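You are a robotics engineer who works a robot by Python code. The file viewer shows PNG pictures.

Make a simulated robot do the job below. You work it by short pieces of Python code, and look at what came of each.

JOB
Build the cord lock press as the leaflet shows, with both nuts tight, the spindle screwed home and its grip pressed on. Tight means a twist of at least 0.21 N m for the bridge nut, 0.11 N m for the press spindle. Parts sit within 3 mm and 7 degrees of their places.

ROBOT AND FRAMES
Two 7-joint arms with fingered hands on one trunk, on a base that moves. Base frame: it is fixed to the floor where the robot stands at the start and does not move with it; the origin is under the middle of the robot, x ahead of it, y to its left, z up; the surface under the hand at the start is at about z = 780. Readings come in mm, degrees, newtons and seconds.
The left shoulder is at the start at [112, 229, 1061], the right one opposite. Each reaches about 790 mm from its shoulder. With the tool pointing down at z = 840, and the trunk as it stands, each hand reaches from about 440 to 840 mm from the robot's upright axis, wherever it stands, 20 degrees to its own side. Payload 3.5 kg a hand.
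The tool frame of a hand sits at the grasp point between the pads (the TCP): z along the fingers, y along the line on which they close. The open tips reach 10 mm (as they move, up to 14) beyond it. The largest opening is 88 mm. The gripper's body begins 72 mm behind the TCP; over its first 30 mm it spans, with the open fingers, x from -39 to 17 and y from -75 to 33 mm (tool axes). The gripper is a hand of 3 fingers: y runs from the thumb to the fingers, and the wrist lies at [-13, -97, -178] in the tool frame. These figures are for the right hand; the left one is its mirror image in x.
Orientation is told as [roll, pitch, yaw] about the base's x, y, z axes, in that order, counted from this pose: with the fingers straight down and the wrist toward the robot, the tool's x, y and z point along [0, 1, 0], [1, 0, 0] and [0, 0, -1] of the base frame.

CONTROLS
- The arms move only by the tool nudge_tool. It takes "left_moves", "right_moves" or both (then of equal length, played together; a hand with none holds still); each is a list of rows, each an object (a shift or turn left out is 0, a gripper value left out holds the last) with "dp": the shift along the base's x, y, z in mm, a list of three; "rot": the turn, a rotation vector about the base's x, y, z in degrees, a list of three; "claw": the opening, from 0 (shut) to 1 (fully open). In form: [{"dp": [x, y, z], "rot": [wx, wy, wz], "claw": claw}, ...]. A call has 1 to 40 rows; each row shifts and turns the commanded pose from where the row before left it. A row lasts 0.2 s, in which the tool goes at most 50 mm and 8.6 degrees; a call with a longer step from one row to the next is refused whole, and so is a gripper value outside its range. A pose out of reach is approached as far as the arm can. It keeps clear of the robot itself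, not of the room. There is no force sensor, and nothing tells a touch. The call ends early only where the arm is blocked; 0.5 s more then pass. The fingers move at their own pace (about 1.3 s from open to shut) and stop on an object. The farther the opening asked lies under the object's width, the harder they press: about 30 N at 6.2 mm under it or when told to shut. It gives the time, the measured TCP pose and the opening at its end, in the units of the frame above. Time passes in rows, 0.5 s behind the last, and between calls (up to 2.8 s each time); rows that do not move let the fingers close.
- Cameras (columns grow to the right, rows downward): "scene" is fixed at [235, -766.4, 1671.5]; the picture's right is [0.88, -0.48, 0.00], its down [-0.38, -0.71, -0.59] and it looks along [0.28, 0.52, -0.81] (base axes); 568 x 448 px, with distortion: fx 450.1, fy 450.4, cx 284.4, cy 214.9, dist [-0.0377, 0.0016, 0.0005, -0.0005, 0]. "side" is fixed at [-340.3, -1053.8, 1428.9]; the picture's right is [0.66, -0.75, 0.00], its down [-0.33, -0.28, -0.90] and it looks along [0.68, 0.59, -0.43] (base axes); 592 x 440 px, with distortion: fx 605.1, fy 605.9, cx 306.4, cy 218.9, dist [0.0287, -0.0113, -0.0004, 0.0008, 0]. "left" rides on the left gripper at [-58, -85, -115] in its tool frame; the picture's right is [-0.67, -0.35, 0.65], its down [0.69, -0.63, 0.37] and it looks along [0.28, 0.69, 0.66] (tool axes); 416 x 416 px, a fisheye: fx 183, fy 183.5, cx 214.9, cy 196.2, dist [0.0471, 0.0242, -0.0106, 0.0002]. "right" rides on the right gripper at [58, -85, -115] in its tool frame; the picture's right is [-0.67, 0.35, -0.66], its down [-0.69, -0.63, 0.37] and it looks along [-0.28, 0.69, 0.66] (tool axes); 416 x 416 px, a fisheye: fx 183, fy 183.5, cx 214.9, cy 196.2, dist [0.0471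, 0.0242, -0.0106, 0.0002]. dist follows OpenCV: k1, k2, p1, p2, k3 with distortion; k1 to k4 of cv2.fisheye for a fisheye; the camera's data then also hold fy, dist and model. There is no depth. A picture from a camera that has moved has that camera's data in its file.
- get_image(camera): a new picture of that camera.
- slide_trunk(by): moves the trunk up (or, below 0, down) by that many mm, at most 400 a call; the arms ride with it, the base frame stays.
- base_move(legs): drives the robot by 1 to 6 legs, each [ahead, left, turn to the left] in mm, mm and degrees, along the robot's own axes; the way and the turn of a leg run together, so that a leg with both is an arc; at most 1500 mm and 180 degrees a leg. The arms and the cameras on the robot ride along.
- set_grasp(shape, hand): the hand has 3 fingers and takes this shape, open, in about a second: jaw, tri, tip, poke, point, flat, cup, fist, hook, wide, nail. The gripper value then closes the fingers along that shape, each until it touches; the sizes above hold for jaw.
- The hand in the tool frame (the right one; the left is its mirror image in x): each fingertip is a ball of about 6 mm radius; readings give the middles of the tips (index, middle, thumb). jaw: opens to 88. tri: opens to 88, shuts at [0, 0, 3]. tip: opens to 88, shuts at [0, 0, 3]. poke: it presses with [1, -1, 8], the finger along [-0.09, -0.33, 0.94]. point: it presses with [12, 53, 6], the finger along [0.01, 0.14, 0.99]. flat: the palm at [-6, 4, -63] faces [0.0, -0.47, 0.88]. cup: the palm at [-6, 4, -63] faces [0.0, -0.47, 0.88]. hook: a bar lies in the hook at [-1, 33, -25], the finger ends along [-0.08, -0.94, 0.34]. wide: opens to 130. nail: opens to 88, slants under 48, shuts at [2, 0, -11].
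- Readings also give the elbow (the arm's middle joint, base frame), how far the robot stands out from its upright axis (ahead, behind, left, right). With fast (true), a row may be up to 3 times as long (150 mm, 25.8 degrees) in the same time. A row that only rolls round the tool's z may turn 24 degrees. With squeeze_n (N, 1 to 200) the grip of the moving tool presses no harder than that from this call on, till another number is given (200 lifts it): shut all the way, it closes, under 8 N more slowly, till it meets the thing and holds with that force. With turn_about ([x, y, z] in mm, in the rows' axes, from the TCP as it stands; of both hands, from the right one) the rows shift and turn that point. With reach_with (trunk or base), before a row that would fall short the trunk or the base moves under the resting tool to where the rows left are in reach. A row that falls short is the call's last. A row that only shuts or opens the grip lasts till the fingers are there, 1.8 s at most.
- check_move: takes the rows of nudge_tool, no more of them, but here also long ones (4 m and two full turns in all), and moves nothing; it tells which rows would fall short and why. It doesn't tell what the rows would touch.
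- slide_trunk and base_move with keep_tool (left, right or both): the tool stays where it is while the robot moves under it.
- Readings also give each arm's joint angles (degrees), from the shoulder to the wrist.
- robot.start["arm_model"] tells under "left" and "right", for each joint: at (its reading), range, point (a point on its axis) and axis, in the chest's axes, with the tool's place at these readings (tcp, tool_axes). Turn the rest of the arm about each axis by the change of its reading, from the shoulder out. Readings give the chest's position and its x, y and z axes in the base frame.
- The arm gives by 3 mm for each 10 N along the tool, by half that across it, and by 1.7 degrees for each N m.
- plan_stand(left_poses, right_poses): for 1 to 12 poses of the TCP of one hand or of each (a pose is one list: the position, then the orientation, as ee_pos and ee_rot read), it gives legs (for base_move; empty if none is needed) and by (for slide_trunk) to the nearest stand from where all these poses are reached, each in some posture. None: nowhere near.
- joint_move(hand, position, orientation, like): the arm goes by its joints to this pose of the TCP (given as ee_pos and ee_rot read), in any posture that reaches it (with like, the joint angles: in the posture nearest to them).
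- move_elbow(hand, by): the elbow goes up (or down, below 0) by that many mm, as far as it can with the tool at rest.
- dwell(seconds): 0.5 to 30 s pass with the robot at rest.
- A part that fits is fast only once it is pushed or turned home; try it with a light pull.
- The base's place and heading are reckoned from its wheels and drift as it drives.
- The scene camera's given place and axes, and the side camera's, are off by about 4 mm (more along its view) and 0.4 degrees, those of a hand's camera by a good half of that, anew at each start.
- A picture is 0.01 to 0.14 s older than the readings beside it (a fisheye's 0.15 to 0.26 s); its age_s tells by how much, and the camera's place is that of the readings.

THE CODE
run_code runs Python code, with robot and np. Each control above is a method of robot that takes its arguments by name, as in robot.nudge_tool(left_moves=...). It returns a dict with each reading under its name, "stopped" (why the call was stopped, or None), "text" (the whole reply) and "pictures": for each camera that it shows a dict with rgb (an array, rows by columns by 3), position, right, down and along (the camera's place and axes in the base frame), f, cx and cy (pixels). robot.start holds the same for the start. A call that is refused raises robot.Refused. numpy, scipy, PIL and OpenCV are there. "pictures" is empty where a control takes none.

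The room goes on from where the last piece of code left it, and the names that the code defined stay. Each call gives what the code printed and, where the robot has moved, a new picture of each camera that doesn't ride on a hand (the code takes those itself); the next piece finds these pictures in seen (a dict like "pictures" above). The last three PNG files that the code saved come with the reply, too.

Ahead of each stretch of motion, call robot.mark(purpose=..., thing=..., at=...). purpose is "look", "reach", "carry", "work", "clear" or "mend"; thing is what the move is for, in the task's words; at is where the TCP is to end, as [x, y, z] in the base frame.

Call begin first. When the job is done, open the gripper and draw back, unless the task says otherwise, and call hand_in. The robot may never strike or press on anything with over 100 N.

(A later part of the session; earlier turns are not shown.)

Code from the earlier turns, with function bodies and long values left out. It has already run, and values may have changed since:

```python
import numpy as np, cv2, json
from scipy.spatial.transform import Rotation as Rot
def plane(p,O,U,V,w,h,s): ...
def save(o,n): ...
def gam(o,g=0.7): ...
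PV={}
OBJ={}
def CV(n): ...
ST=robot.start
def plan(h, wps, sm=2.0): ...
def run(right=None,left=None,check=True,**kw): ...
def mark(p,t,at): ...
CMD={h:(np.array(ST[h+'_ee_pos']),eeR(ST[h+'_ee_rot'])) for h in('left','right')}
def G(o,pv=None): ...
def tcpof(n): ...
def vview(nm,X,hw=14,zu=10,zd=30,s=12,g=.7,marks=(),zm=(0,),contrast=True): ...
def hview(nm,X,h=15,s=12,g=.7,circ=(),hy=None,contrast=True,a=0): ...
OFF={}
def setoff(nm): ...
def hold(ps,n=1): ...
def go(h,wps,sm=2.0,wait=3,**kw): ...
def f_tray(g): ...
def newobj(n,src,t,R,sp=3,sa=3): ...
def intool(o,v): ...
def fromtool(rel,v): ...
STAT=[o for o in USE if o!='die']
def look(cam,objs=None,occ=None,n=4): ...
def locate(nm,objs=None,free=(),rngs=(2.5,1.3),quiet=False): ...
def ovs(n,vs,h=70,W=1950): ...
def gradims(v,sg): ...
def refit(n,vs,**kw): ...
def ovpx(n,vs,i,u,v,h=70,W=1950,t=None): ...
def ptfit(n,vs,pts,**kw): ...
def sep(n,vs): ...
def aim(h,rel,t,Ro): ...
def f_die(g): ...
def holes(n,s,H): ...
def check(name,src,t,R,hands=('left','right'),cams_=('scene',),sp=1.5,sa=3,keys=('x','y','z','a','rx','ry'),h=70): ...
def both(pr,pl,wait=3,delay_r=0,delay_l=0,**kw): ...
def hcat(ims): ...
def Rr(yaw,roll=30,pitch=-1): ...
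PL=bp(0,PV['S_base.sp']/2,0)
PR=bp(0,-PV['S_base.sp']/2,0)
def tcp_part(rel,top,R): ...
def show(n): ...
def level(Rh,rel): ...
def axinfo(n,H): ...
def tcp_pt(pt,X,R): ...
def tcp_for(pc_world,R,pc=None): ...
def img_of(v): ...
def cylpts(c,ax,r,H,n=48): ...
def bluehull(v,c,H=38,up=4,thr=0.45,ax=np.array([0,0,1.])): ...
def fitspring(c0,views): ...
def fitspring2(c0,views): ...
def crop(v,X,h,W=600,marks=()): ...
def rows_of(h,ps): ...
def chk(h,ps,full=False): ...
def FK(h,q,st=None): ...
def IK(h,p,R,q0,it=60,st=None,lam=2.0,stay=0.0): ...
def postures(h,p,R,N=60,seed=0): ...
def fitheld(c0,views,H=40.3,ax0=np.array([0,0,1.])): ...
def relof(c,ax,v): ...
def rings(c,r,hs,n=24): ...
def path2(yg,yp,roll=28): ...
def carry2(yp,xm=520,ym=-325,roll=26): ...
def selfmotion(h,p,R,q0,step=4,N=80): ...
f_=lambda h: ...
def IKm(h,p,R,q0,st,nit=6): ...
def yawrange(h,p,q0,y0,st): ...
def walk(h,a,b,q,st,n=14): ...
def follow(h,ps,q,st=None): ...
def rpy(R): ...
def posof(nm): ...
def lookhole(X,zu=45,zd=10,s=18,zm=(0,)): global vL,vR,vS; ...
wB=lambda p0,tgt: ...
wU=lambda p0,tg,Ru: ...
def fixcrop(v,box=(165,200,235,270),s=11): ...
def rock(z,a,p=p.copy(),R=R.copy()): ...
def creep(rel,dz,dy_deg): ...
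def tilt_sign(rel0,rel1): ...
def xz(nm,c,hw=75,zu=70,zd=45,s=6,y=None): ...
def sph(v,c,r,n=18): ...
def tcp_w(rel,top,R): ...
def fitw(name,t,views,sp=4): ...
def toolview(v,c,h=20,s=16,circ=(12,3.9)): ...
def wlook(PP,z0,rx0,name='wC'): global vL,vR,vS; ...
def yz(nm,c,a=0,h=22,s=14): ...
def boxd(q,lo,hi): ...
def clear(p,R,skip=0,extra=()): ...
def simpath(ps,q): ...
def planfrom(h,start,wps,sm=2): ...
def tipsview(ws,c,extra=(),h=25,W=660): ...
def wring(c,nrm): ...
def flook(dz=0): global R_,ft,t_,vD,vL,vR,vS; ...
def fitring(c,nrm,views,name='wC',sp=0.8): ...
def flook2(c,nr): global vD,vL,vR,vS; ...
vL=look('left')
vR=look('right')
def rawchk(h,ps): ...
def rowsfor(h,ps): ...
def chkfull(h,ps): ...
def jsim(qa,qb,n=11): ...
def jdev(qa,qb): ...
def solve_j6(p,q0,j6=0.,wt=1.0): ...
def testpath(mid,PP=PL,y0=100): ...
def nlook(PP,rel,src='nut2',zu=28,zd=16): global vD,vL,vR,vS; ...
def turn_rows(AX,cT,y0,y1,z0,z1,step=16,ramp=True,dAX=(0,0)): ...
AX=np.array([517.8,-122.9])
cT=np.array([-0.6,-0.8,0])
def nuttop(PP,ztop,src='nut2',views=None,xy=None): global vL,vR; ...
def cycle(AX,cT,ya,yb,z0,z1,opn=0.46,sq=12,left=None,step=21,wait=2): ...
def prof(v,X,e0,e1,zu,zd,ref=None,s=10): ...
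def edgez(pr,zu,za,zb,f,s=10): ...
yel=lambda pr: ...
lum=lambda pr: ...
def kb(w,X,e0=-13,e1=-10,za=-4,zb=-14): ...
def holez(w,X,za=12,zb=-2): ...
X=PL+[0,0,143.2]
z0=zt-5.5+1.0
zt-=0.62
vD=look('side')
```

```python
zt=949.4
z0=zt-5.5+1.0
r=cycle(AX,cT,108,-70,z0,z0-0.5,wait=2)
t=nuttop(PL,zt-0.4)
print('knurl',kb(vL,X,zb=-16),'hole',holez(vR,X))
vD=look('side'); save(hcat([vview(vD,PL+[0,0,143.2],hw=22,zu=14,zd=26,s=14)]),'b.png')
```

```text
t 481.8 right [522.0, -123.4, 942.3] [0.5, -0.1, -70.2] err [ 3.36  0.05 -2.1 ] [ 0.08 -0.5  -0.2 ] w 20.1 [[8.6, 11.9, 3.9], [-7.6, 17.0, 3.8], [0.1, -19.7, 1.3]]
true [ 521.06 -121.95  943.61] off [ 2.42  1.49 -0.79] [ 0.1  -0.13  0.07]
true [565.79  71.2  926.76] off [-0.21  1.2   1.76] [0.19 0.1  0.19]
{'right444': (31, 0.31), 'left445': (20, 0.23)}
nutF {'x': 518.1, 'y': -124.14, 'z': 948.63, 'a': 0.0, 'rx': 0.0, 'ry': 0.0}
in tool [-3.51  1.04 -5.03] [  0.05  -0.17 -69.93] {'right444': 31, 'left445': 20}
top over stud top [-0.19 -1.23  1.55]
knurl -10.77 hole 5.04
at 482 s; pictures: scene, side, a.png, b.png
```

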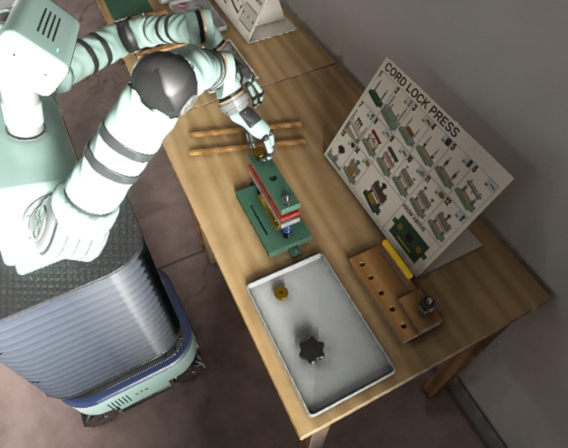

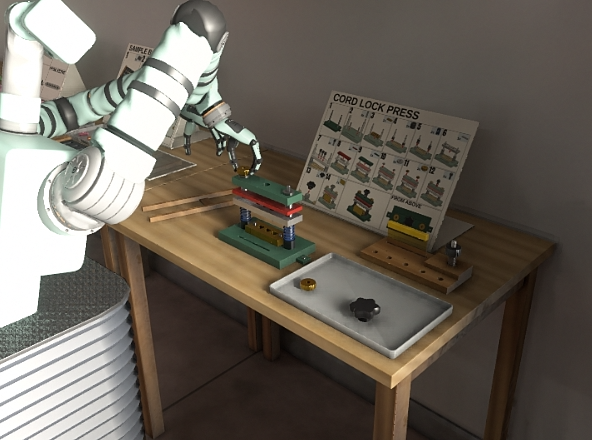

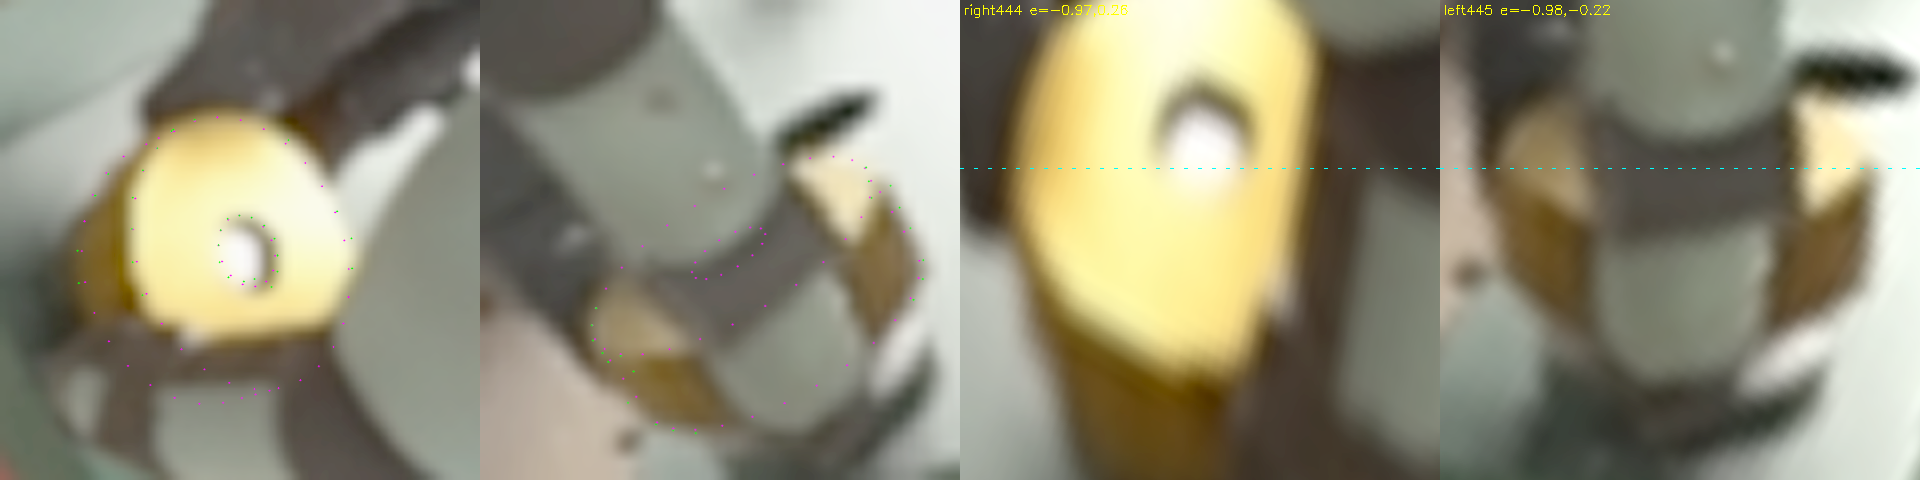

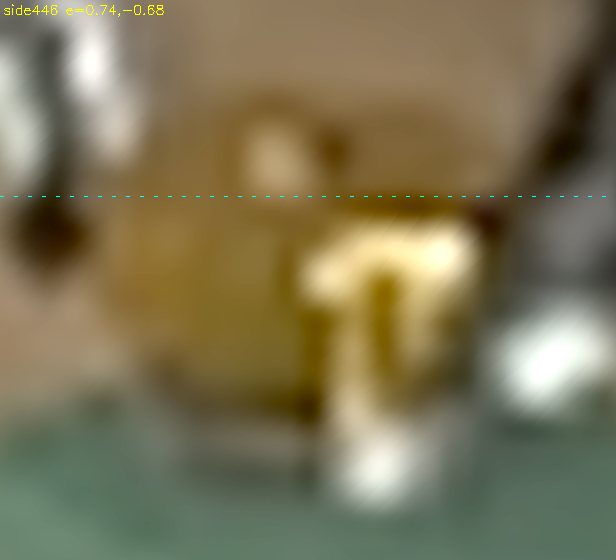

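```python
p,R=CMD['right']
zt=948.9; z0=zt-5.5+1.0
back=turn_rows(AX,cT,-70,55,p[2],z0,step=23)
A=[[p,R,0.46]]+back+[[back[-1][0],back[-1][1],None]]*2
r=run(right=A,squeeze_n=24)
v=look('right'); locate(v); y_free=Rot.from_matrix(OFF['right'][1]).as_rotvec(degrees=True)
vL=look('left'); locate(vL,quiet=True); vLa=vL
p,R=CMD['right']
A=[[p,R,0.0],[p,R,None]]+turn_rows(AX,cT,55,25,z0,z0,step=5,ramp=False)
r=run(right=hold(A,2),squeeze_n=24)
v=look('right'); locate(v); print(Rot.from_matrix(OFF['right'][1]).as_rotvec(degrees=True)-y_free)
vL=look('left'); locate(vL,quiet=True)
save(hcat([vview(w,X,hw=22,zu=14,zd=26,s=14) for w in (vLa,vL,v)]),'a.png')
```

```text
t 485.0 right [517.1, -121.6, 942.9] [0.0, 0.0, 54.9] err [-0.67  0.3  -1.5 ] [ 0.   0.  -0.1] w 41.2 [[6.6, 26.8, 2.6], [-6.5, 26.0, 3.8], [0.2, -26.7, 1.7]]
{'right447': (169, 0.22)}
right447 res [-0.74  0.26 -0.33 -0.03 -0.18 -0.01] true [ 516.65 -120.67  941.82] off [-1.12  1.23 -2.58] [ 0.04 -0.21 -0.1 ]
true [564.4   71.43 927.46] off [-1.6   1.43  2.46] [ 0.14 -0.02  0.2 ]
t 488.5 right [517.2, -121.1, 942.8] [0.2, 0.1, 25.1] err [-1.07  0.92 -1.6 ] [0.14 0.18 0.1 ] w 20.8 [[9.6, 14.4, 2.9], [-7.3, 18.4, 3.4], [-1.2, -18.9, 2.6]]
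{'right449': (252, 0.15)}
right449 res [-0.01  0.88 -1.31 -0.15 -0.06  0.04] true [ 517.28 -119.83  941.42] off [-0.99  2.19 -2.98] [-0.    0.1   0.22]
[-0.04  0.31  0.32]
true [564.79  71.68 927.15] off [-1.21  1.68  2.15] [0.13 0.03 0.21]
at 488 s; pictures: scene, side, a.png
```

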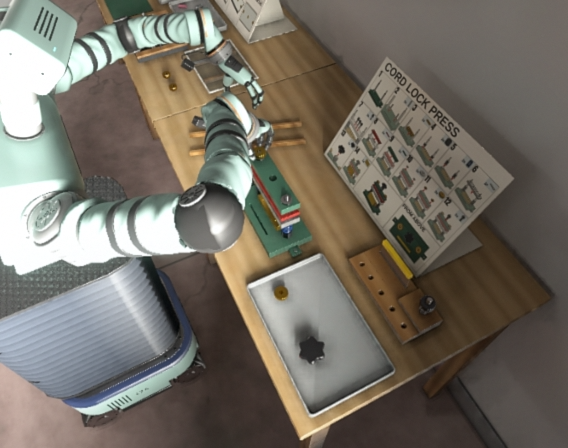

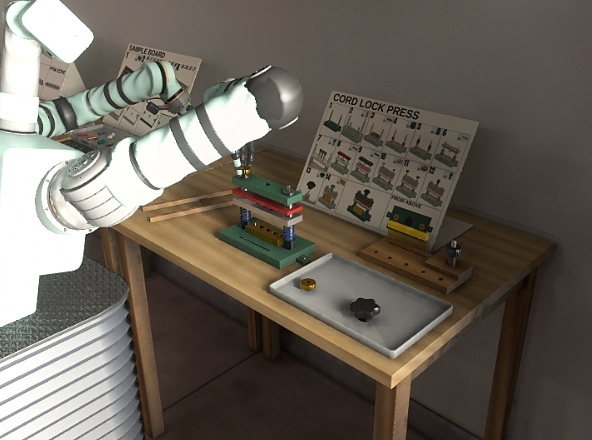

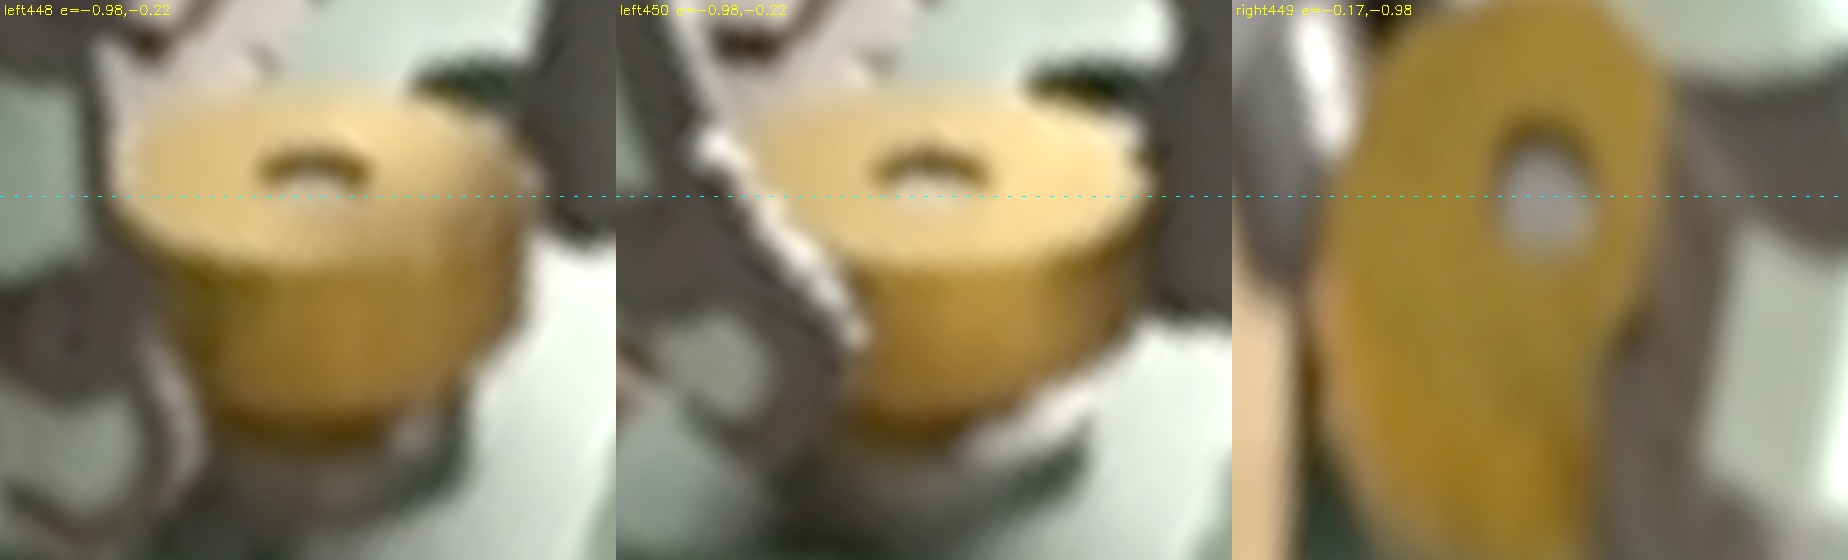

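```python
vLb=vL
A=turn_rows(AX,cT,25,-10,z0,z0,step=5,ramp=False)
r=run(right=hold(A,2))
v=look('right'); locate(v); y_load=Rot.from_matrix(OFF['right'][1]).as_rotvec(degrees=True); vRl=v
vL=look('left'); locate(vL,quiet=True); vD=look('side')
save(hcat([vview(w,X,hw=22,zu=14,zd=26,s=14) for w in (vLb,vL,v)]),'a.png')
```

```text
t 490.4 right [518.3, -120.9, 942.6] [0.0, -0.2, -9.4] err [-0.39  1.55 -1.8 ] [-0.03 -0.2   0.6 ] w 21.0 [[9.6, 14.4, 2.9], [-9.8, 16.7, 2.4], [-1.2, -18.9, 2.6]]
{'right451': (204, 0.21)}
right451 res [ 0.21 -0.5  -1.03 -0.08 -0.28 -0.02] true [ 518.09 -121.02  941.42] off [-0.6   1.43 -2.98] [-0.14 -0.53  0.56]
true [565.08  72.75 927.51] off [-0.92  2.75  2.51] [0.13 0.02 0.19]
at 490 s; pictures: scene, side, a.png
```

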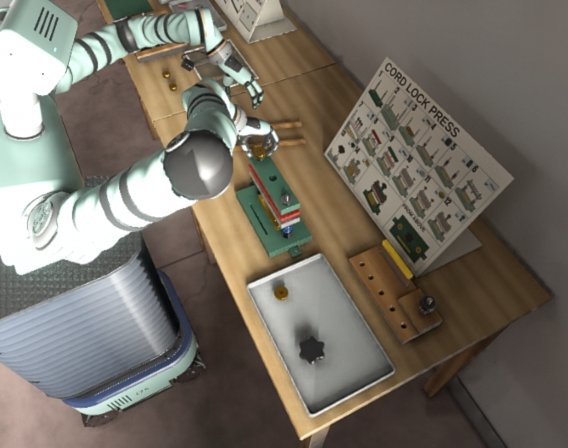

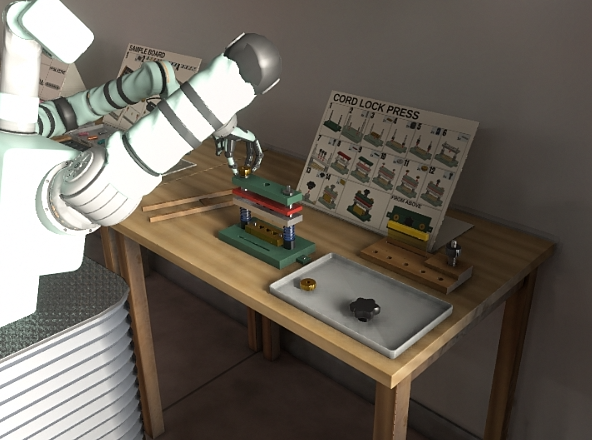

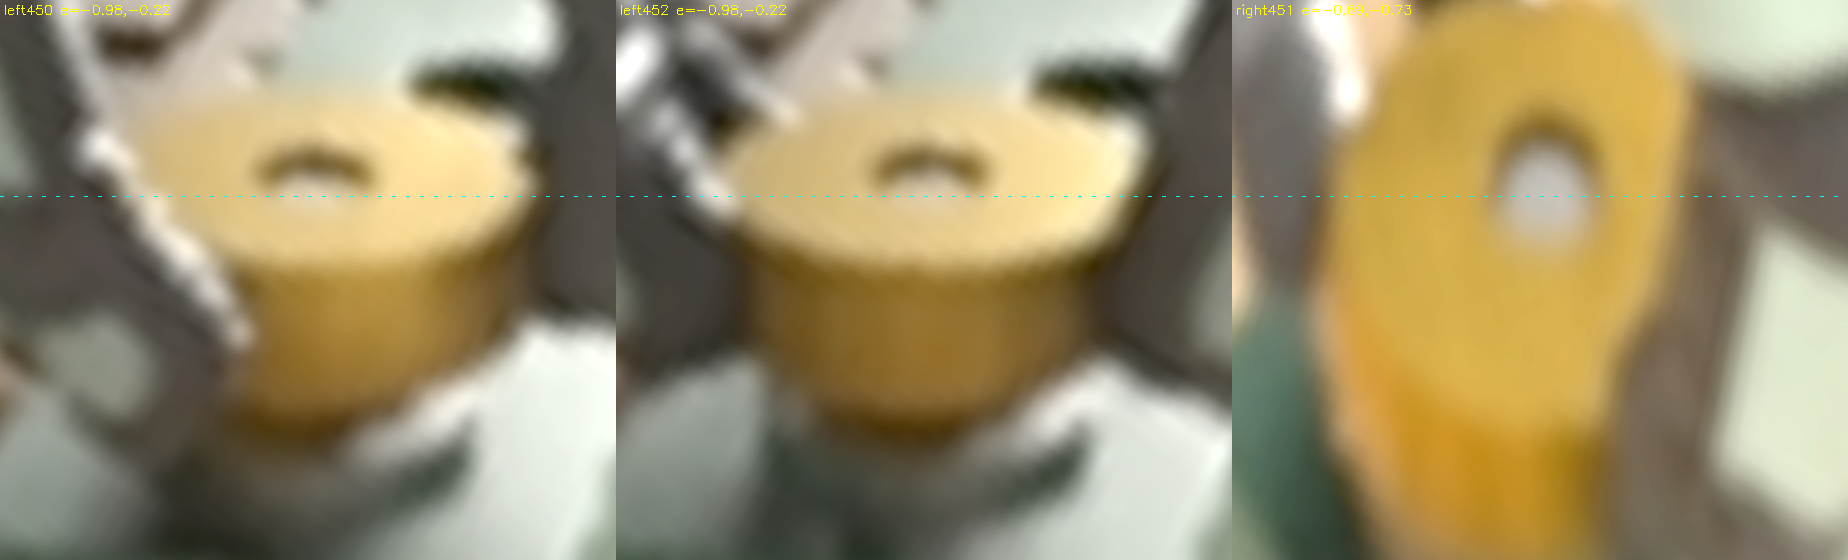

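```python
p,R=CMD['right']
r=run(right=[[p,R,0.46],[p,R,None],[p,R,None]])
v=look('right'); locate(v); y_free=Rot.from_matrix(OFF['right'][1]).as_rotvec(degrees=True); print('spring back',y_load-y_free,'N m',(y_load-y_free)[2]/1.7)
vL=look('left'); locate(vL,quiet=True); vD=look('side')
save(hcat([vview(w,X,hw=22,zu=14,zd=26,s=14) for w in (vL,vD,v)]),'a.png')
```

```text
t 492.2 right [517.7, -121.4, 942.6] [-0.1, -0.2, -9.9] err [-0.99  1.05 -1.8 ] [-0.13 -0.18  0.1 ] w 40.5 [[6.3, 26.1, 3.0], [-8.2, 25.9, 2.9], [-0.5, -27.1, 2.4]]
{'right454': (206, 0.23)}
right454 res [ 0.05 -1.25 -1.26 -0.07 -0.27 -0.06] true [ 518.17 -122.64  941.27] off [-0.52 -0.2  -3.13] [-0.19 -0.52  0.11]
spring back [ 0.05 -0.02  0.45] N m 0.26708731537060143
true [565.13  71.99 927.29] off [-0.87  1.99  2.29] [0.13 0.03 0.18]
at 492 s; pictures: scene, side, a.png
```

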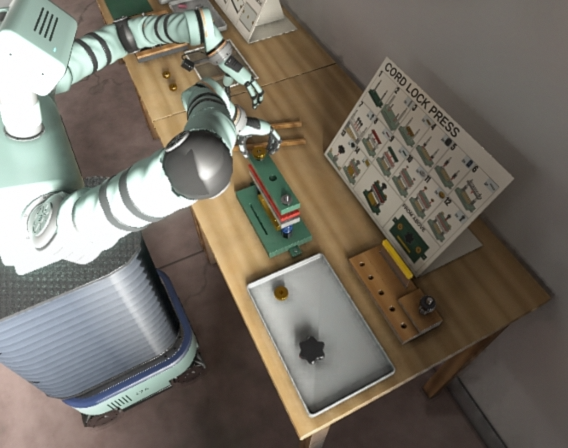

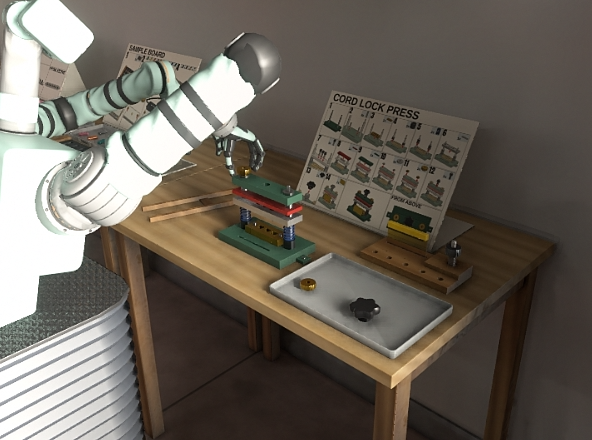

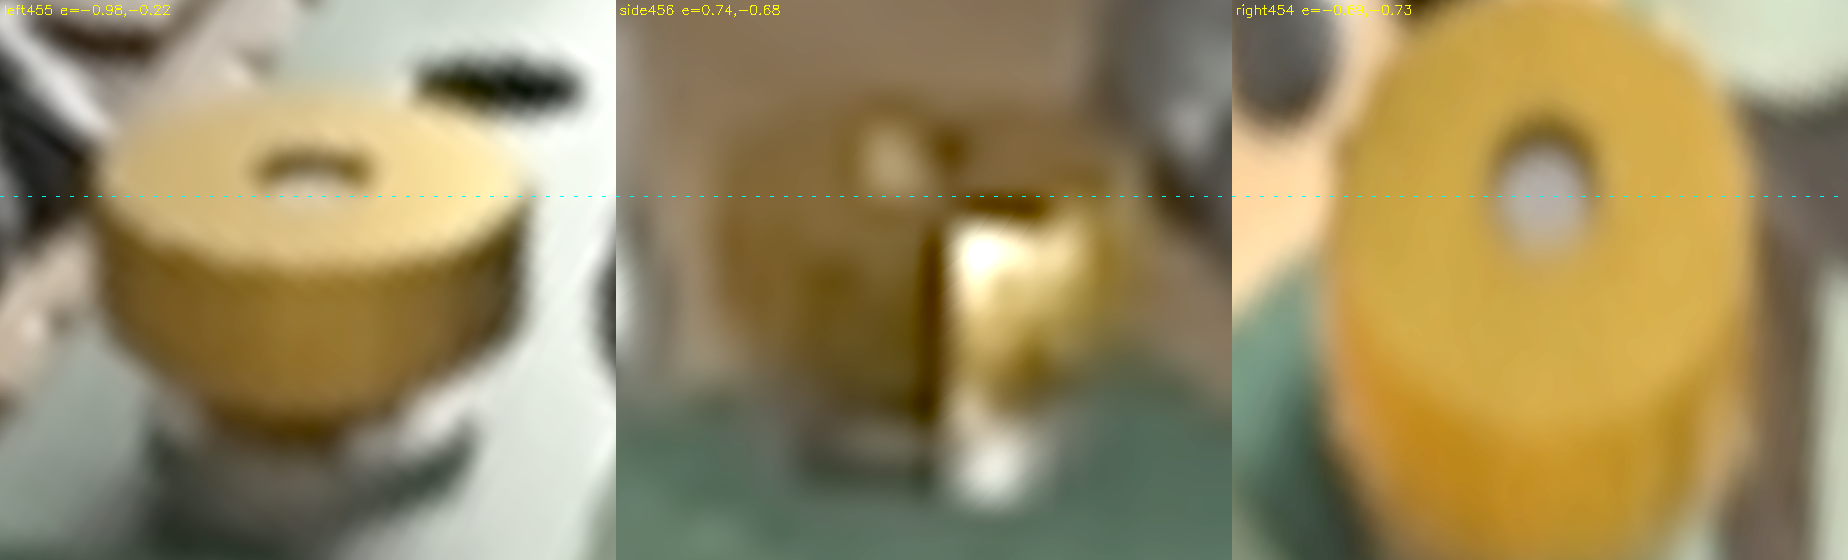

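```python
import inspect
print(AX,cT)
mark('work','left bridge nut',[518.7,-122.5,944])
p,R=CMD['right']
A=[[p,R,0.0]]+turn_rows(AX,cT,-10,-40,p[2],p[2],step=5,ramp=False)
r=run(right=hold(A,3),squeeze_n=30)
print(r['text'])
y_loaded=ST['right_ee_rot'] if 'right_ee_rot' in ST else None
print(y_loaded, [k for k in ST.keys()])
```

```text
[ 517.8 -122.9] [-0.6 -0.8  0. ]
t 495.5 right [517.5, -123.1, 943.0] [0.0, -0.1, -39.5] err [-1.3  -0.15 -1.4 ] [-0.06 -0.08  0.5 ] w 18.6 [[9.1, 16.5, 3.6], [-7.3, 18.0, 2.9], [-5.6, -16.3, 0.9]]
t: 495.5
left_ee_pos: [564.6, 70.6, 927.1]
left_ee_rot: [0.0, 0.0, -49.9]
left_grip_width: 64.3
left_shape: jaw
left_fingertips: [[-4.9, 36.7, 3.5], [10.4, 37.0, 2.6], [-0.3, -37.3, 3.2]]
left_joint angles: [82.9, 51.5, -41.5, 104.6, 102.3, -91.8, 43.2]
left_elbow: [376.5, 385.6, 1000.2]
right_ee_pos: [517.5, -123.1, 943.0]
right_ee_rot: [0.0, -0.1, -39.5]
right_grip_width: 18.6
right_shape: tri
right_fingertips: [[9.1, 16.5, 3.6], [-7.3, 18.0, 2.9], [-5.6, -16.3, 0.9]]
right_joint angles: [150.4, 49.5, -121.3, 116.2, 118.1, -88.6, 151.7]
right_elbow: [322.2, -298.7, 1265.1]
right joints allow a turn about the tool's z of: [50.0, -160.0]
trunk travel left (down, up): [-125.0, 330.0]
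robot x, y, heading: [-2.1, 2.5, -0.4]
stands out: [618.0, 237.0, 458.0, 365.0]
chest position: [61.2, -0.7, 1039.1]
chest axes: [[0.9584, 0.0, -0.2855], [0.0001, 1.0, 0.0005], [0.2855, -0.0005, 0.9584]]
[0.0, -0.1, -39.5] ['stopped', 'text', 't', 'left_ee_pos', 'left_ee_rot', 'left_grip_width', 'left_shape', 'left_fingertips', 'left_joint angles', 'left_elbow', 'right_ee_pos', 'right_ee_rot', 'right_grip_width', 'right_shape', 'right_fingertips', 'right_joint angles', 'right_elbow', "right joints allow a turn about the tool's z of", 'trunk travel left (down, up)', 'robot x, y, heading', 'stands out', 'chest position', 'chest axes', 'pictures']
at 496 s; pictures: scene, side
```

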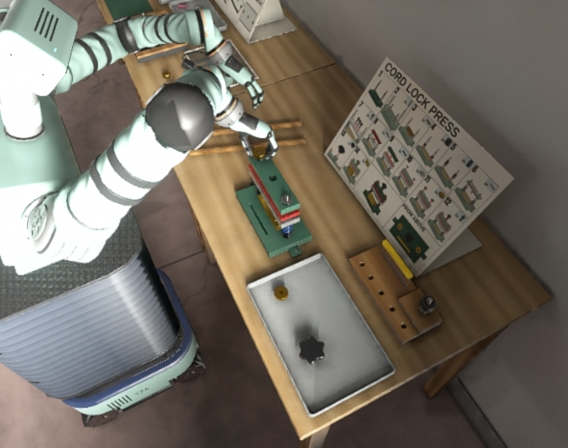

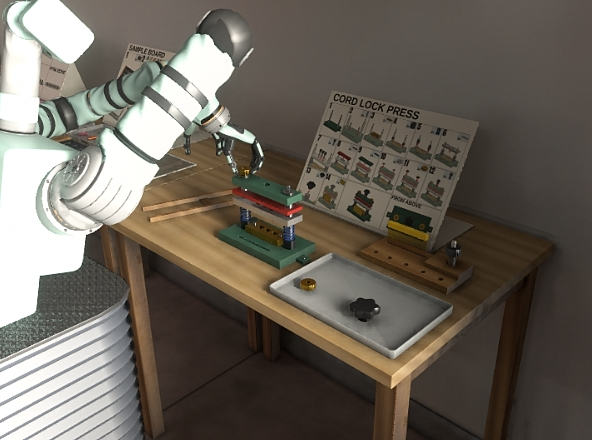

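```python
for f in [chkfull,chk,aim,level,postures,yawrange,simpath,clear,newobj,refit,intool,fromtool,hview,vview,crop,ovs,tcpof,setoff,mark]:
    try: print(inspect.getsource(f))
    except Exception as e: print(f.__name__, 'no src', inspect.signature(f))
print(posof('nut1'), G('nut1'))
```

```text
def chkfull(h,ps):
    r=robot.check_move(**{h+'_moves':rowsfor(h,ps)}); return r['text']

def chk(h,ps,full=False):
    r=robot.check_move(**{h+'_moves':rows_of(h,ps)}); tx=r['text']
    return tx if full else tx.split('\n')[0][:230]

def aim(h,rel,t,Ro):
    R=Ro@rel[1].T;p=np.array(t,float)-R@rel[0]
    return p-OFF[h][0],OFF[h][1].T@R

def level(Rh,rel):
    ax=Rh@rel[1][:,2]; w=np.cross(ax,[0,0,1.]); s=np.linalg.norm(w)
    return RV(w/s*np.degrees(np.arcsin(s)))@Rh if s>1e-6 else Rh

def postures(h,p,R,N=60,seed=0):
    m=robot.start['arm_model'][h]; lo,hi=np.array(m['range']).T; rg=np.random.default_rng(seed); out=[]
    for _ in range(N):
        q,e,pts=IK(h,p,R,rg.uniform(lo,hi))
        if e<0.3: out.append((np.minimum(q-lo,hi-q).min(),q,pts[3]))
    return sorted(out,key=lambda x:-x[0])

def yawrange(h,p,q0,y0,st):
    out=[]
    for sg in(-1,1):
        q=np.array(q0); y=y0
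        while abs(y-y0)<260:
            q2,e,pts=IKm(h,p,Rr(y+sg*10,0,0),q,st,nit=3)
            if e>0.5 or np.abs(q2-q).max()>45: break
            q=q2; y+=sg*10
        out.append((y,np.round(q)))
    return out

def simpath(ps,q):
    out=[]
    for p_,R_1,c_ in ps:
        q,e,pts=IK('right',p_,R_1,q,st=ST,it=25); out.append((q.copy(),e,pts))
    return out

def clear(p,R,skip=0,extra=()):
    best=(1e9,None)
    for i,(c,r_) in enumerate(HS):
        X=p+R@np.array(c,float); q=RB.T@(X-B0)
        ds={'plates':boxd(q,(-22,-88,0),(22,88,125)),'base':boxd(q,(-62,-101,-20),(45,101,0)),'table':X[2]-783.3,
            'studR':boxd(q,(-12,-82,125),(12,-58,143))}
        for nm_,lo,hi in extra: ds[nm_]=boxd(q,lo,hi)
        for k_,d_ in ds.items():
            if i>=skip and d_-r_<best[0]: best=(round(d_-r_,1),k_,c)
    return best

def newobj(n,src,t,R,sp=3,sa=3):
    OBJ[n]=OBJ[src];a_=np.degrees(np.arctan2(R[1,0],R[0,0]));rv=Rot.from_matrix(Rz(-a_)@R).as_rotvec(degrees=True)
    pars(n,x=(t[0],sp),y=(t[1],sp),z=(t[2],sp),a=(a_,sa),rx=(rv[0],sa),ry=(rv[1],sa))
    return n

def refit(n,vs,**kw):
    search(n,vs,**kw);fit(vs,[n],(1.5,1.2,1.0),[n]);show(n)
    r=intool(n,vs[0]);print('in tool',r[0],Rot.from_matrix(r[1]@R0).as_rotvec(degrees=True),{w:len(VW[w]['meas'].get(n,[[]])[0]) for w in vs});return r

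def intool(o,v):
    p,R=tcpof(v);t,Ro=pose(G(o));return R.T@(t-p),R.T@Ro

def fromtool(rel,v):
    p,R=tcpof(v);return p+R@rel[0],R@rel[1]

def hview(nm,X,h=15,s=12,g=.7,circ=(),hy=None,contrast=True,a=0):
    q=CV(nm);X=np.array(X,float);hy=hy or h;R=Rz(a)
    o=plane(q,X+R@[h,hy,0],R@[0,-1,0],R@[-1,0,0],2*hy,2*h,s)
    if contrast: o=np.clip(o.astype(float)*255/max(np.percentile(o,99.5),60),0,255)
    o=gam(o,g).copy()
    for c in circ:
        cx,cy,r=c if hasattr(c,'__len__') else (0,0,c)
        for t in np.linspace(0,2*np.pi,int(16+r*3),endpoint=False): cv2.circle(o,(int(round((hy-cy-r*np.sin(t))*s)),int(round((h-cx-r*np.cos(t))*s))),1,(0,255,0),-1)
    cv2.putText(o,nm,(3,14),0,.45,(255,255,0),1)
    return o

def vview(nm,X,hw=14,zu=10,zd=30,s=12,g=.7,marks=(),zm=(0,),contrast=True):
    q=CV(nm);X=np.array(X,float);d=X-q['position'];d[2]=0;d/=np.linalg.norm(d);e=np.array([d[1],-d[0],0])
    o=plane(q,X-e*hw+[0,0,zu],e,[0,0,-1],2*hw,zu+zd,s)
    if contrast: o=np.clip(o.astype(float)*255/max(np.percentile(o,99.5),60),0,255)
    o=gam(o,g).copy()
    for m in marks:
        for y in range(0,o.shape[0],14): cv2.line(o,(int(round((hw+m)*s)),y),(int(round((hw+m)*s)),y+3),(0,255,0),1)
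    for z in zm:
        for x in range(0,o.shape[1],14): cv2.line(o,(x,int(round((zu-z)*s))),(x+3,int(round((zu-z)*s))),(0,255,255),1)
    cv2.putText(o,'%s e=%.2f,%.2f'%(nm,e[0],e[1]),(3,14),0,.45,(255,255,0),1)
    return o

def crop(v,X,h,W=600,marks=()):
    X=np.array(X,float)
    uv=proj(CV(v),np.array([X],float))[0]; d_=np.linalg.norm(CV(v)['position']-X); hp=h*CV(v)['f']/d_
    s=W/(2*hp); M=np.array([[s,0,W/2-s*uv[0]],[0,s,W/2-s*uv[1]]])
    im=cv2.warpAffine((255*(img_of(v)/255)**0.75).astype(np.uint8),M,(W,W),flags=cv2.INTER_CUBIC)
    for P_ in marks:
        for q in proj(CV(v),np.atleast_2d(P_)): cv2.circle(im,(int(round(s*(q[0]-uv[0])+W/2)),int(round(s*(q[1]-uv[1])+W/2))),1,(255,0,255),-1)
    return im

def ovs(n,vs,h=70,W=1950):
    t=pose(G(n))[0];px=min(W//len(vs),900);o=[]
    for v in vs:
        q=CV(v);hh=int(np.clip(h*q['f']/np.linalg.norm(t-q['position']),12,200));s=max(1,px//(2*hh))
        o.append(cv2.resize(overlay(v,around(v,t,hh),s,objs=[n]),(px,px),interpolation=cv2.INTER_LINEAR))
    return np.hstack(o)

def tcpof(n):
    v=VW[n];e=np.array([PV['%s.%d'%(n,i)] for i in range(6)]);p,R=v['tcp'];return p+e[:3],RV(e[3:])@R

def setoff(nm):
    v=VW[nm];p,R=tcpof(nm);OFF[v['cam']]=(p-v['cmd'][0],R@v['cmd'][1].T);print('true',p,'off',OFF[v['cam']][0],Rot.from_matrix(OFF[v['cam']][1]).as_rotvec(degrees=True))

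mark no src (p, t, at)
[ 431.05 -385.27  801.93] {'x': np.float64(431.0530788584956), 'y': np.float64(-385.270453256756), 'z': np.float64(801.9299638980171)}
at 496 s; pictures: none, as the robot has not moved
```

```python
p,R=CMD['right']
N1=posof('nut1')
for yw in (50,70,90):
    Rg=Rr(yw,0,0); pg=N1-Rg@np.array([-0.5,-0.2,-6.0])
    wps=[(p,R,10,0.48),(p+[0,0,30],Rr(-35,0,0),15,0.48),(np.array([470,-270,975.]),Rr(yw*0.45,0,0),32,0.48),(pg+[2,8,105],Rr(yw*0.85,0,0),32,0.48),(pg+[0,0,32],Rg,22,0.48)]
    ps=plan('right',wps[1:])
    print(yw,len(ps),pg,min(clear(a,b)[0] for a,b,c in ps[3:]))
    print(chkfull('right',ps+[[pg,Rg,None]]))
    sp_=simpath(ps+[[pg,Rg,None]],np.array(ST['right_joint angles'])); print(np.round(sp_[-1][0]),max(s[1] for s in sp_))
```

```text
50 20 [ 430.8  -384.8   795.93] 28.7
every row is in reach
right fingertips at the last pose, as now bent (base frame): [[433.0, -365.0, 791.0], [447.0, -374.0, 791.0], [423.0, -400.0, 793.0]]
[ 134.  115. -145.  116.  134.  -38.  -44.] 0.1146947214622287
70 21 [ 430.65 -384.91  795.93] 29.3
every row is in reach
right fingertips at the last pose, as now bent (base frame): [[426.0, -365.0, 791.0], [442.0, -369.0, 791.0], [429.0, -401.0, 793.0]]
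[ 125.  108. -138.  108.  157.  -50.  -71.] 0.09685314354658203
90 23 [ 430.55 -385.07  795.93] 29.3
every row is in reach
right fingertips at the last pose, as now bent (base frame): [[420.0, -368.0, 791.0], [436.0, -366.0, 791.0], [435.0, -401.0, 793.0]]
[ 104.  103. -115.  102.  164.  -67.  -81.] 0.0940170501431794
at 496 s; pictures: scene, side
```

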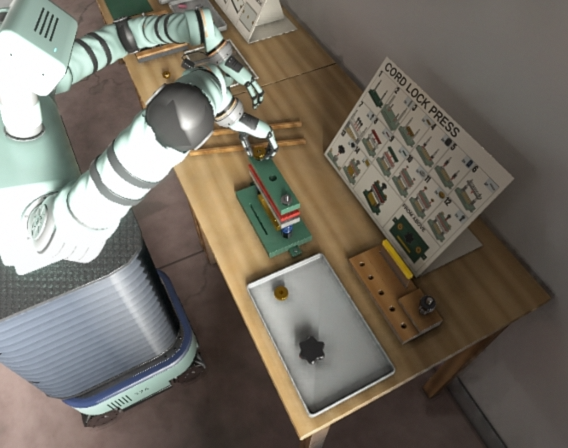

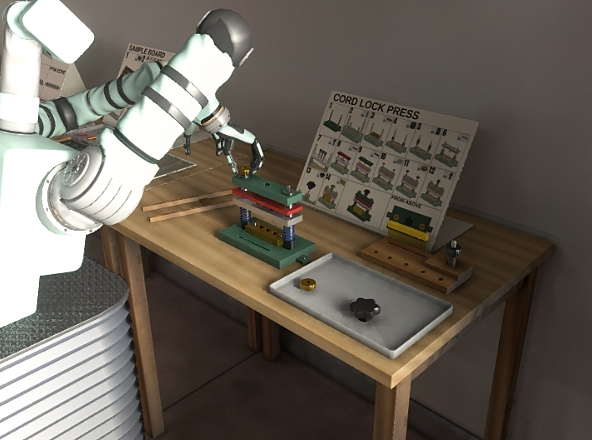

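```python
p,R=CMD['right']
yw=70; Rg=Rr(yw,0,0); pg=N1-Rg@np.array([-0.5,-0.2,-6.0])
mark('clear','left bridge nut',list(p+[0,0,30]))
run(right=[[p,R,0.48]],squeeze_n=12)
print('unloaded yaw',ST['right_ee_rot'])
mark('reach','right bridge nut',list(pg))
wps=[(p+[0,0,30],Rr(-35,0,0),15,0.48),(np.array([470,-270,975.]),Rr(yw*0.45,0,0),32,0.48),(pg+[2,8,105],Rr(yw*0.85,0,0),32,0.48),(pg+[0,0,32],Rg,22,0.48)]
go('right',wps)
vR=look('right'); locate(vR,free=['nut1']); show('nut1')
print(ST['right_joint angles'])
save(hcat([gam(img_of(vR),.7),cv2.resize(gam(ovs('nut1',[vR],30),.7),(416,416))]),'a.png')
```

```text
t 496.8 right [517.6, -121.0, 943.0] [0.0, 0.0, -40.1] err [-1.2   1.95 -1.4 ] [ 0.   0.  -0.1] w 42.5 [[8.1, 27.1, 2.5], [-6.6, 28.7, 2.6], [-0.7, -28.6, 3.3]]
unloaded yaw [0.0, 0.0, -40.1]
t 502.8 right [427.8, -383.3, 826.9] [0.3, -0.1, 70.0] err [-2.85  1.61 -1.03] [0.2  0.25 0.  ] w 43.0 [[8.1, 27.1, 2.5], [-7.1, 27.1, 3.5], [0.1, -28.3, 3.1]]
{'right457': (222, 0.29)}
right457 res [ 2.2   0.14 -0.99  0.01 -0.22  0.01] true [ 430.   -383.35  825.76] off [-0.66  1.56 -2.17] [0.18 0.06 0.03]
nut1 {'x': 432.26, 'y': -384.81, 'z': 799.25}
[125.8, 112.8, -130.1, 110.9, 152.5, -58.2, -60.0]
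at 503 s; pictures: scene, side, a.png
```

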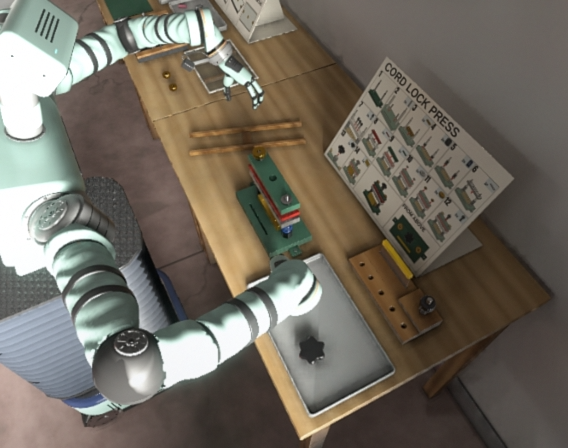

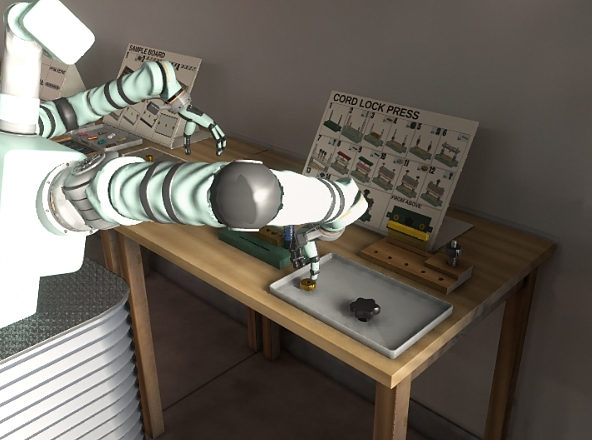

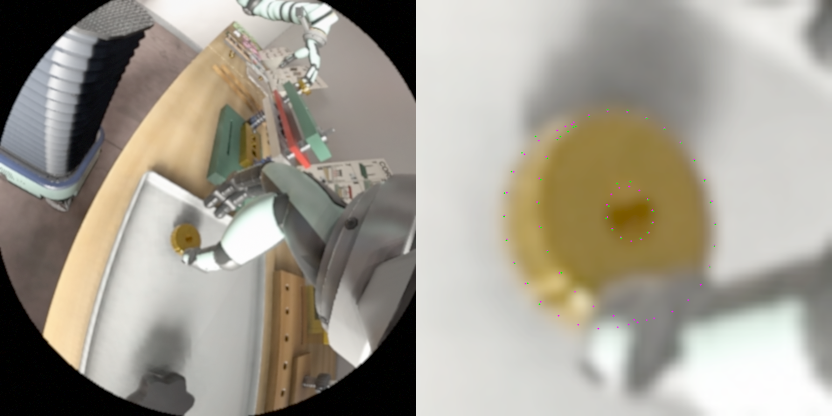

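```python
for k,v_ in zip('xyz',N1): PV['nut1.'+k]=v_
locate(vR); 
print(OBJ['nut1'] if len(str(OBJ['nut1']))<1500 else type(OBJ['nut1']))
pt,Rt=tcpof(vR); print('nut in tool',Rt.T@(posof('nut1')-pt))
save(hcat([cv2.resize(gam(ovs('nut1',[vR],30),.7),(600,600)),hview(vR,N1,25,12,circ=(14.5,4))]),'a.png')
```

```text
{'right457': (223, 0.31)}
right457 res [ 2.41  0.7  -0.83 -0.04 -0.17 -0.02] true [ 430.21 -382.79  825.92] off [-0.44  2.12 -2.01] [ 0.14  0.11 -0.  ]
(<function f_ring at 0x7fdc6f539580>, 'S_nut')
nut in tool [-1.7  -2.08 23.98]
at 503 s; pictures: a.png
```

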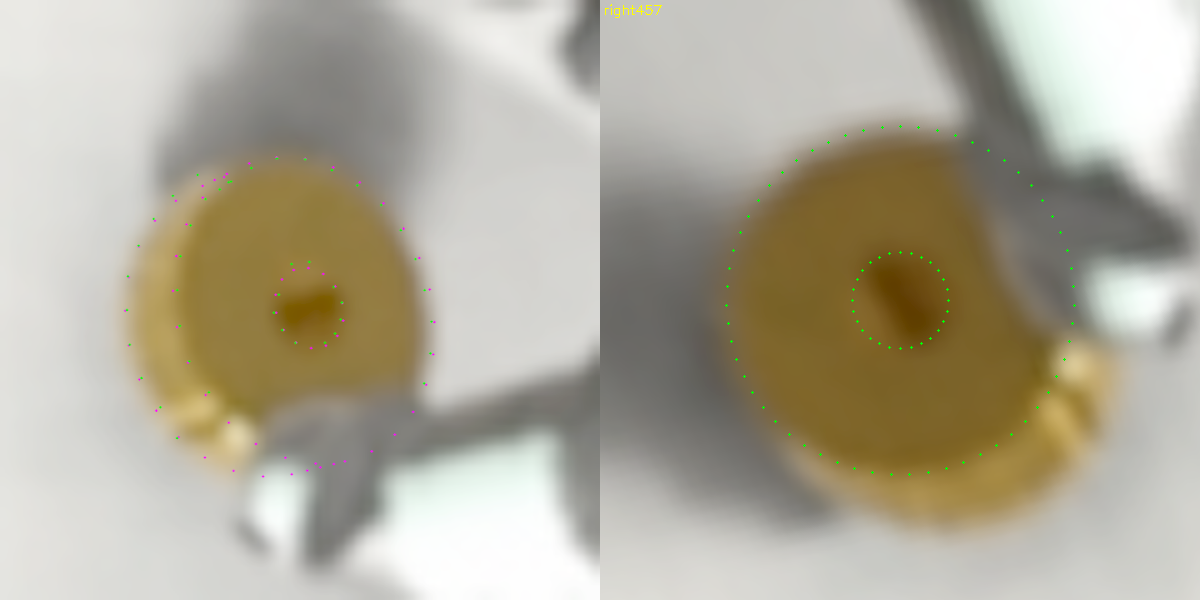

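```python
Rc=OFF['right'][1].T@Rg
pc=N1-Rg@np.array([-0.5,-0.2,-6.0])-OFF['right'][0]
print(pc)
ps=plan('right',[(pc+[0,0,12],Rg,10),(pc,Rg,6)],1.0)
run(right=hold(ps,2))
vR=look('right'); locate(vR); pt,Rt=tcpof(vR); print('nut in tool',Rt.T@(posof('nut1')-pt))
save(hcat([cv2.resize(gam(ovs('nut1',[vR],40),.7),(600,600))]),'a.png')
```

```text
[ 431.09 -387.03  797.94]
t 504.2 right [430.0, -385.4, 797.7] [0.3, -0.1, 70.0] err [-1.09  1.63 -0.24] [0.2  0.25 0.  ] w 43.0 [[8.1, 27.1, 2.5], [-7.1, 27.1, 3.5], [0.1, -28.3, 3.1]]
{'right458': (181, 0.28)}
right458 res [ 0.86  2.24 -0.46  0.08  0.05 -0.01] true [ 431.15 -383.92  796.65] off [ 0.06  3.12 -1.29] [0.29 0.33 0.02]
nut in tool [-0.33 -1.29 -5.29]
at 504 s; pictures: scene, side, a.png
```

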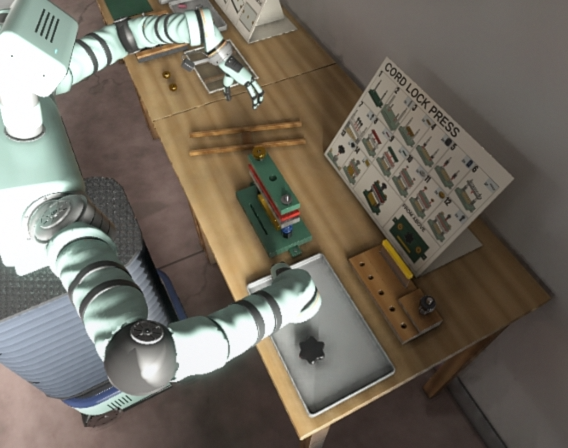

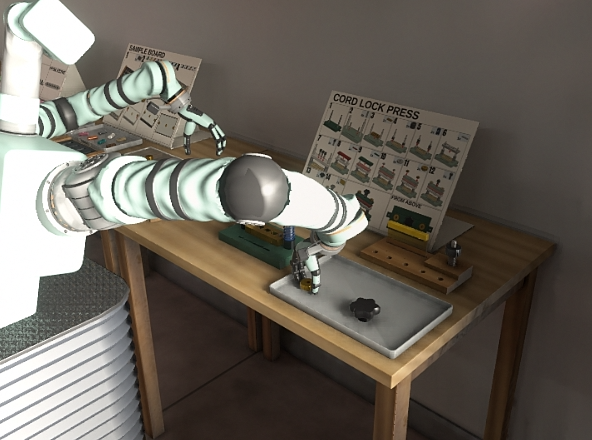

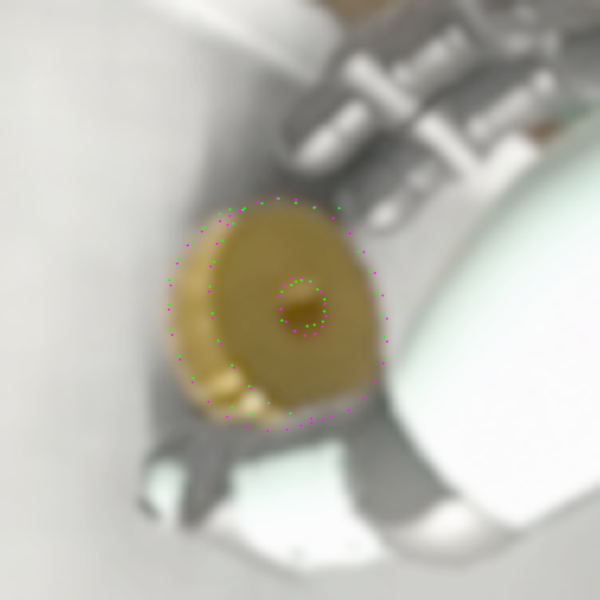

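```python
p,R=CMD['right']
p1=p+R@np.array([0,-0.9,0.6])
run(right=[[p1,R,None],[p1,R,0.0]],squeeze_n=12)
STAT.remove('nut1')
rel=(np.array([-0.6,-0.8,-5.9]),R.T@np.eye(3))
Rh=Rr(95,0,0)
ph=PR+[0,0,143.2+9+15]-Rh@rel[0]-np.array([-0.3,1.5,-2.3])
mark('carry','right bridge nut',list(ph-[0,0,17]))
wps=[(p1+[0,0,20],R,10),(p1+[6,6,95],Rr(76,0,0),24),(np.array([468,-325,965.]),Rr(86,0,0),26),(ph+[-3,-4,10],Rh,20),(ph,Rh,8)]
ps=plan('right',wps); print(len(ps),min(clear(a,b)[0] for a,b,c in ps[8:])); print(chkfull('right',ps))
print(np.round([a for a,b,c in ps]))
```

```text
t 505.7 right [429.5, -385.4, 795.7] [0.3, -0.1, 70.0] err [-1.28  2.48 -1.64] [0.2  0.25 0.  ] w 25.5 [[7.0, 17.0, 2.3], [-6.9, 18.0, 2.9], [-0.3, -18.7, 1.5]]
16 15.6
every row is in reach
right fingertips at the last pose, as now bent (base frame): [[503.0, -244.0, 963.0], [517.0, -242.0, 963.0], [513.0, -280.0, 964.0]]
[[ 431. -388.  800.]
 [ 431. -388.  807.]
 [ 431. -387.  821.]
 [ 433. -386.  841.]
 [ 435. -384.  864.]
 [ 438. -380.  887.]
 [ 444. -369.  908.]
 [ 452. -354.  928.]
 [ 460. -339.  947.]
 [ 469. -324.  961.]
 [ 480. -308.  969.]
 [ 491. -292.  972.]
 [ 502. -277.  975.]
 [ 509. -267.  973.]
 [ 512. -263.  969.]
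 [ 513. -263.  967.]]
at 506 s; pictures: scene, side
```

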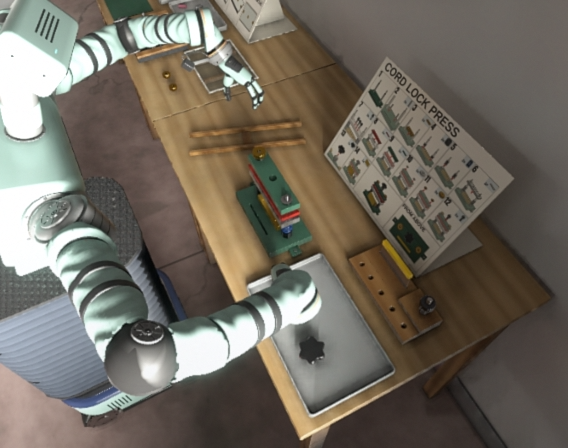

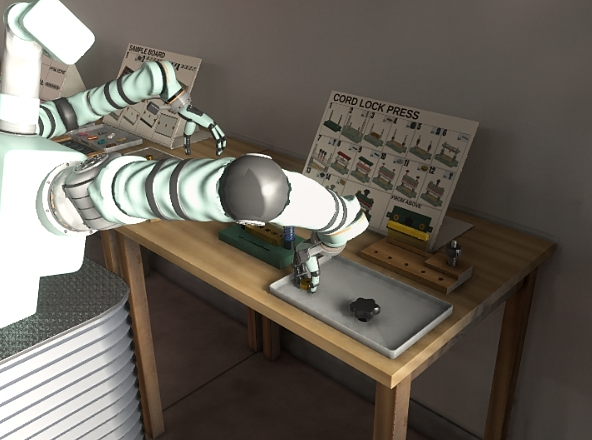

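```python
run(right=hold(ps,3))
rel=(np.array([-0.6,-0.8,-5.9]),Rh.T@np.eye(3))
rel=nlook(PR,rel,src='nut1')
print(ST['right_joint angles'])
```

```text
t 511.7 right [511.3, -260.8, 965.7] [0.1, 0.0, 94.8] err [-1.21  1.78 -1.78] [-0.01  0.1  -0.2 ] w 22.7 [[7.9, 15.6, 3.0], [-7.7, 17.6, 3.5], [1.3, -18.8, 2.9]]
{'right459': (154, 0.15)}
right459 res [ 0.83  0.15  0.26  0.01 -0.07  0.14] true [ 512.46 -260.94  966.12] off [-0.06  1.64 -1.35] [-0.   -0.01 -0.05]
{'left462': (347, 0.17)}
left462 res [-0.89  0.33  0.5   0.21  0.07  0.1 ] true [565.12  71.31 927.3 ] off [-0.88  1.31  2.3 ] [0.17 0.02 0.2 ]
{'right459': (29, 0.24)}
nut1_459 {'x': 513.2, 'y': -260.82, 'z': 974.09, 'a': -0.05, 'rx': -1.04, 'ry': 3.33}
in tool [-0.75  0.05 -7.97] [ 3.39  1.97 94.97] {'right459': 29, 'scene460': 0, 'side461': 0, 'left462': 0}
top [ 0.32  1.   27.01] bottom [-0.55  0.73 12.04]
[73.2, 75.2, -29.4, 94.1, 157.6, -113.0, -15.9]
at 512 s; pictures: scene, side, a.png, b.png
```

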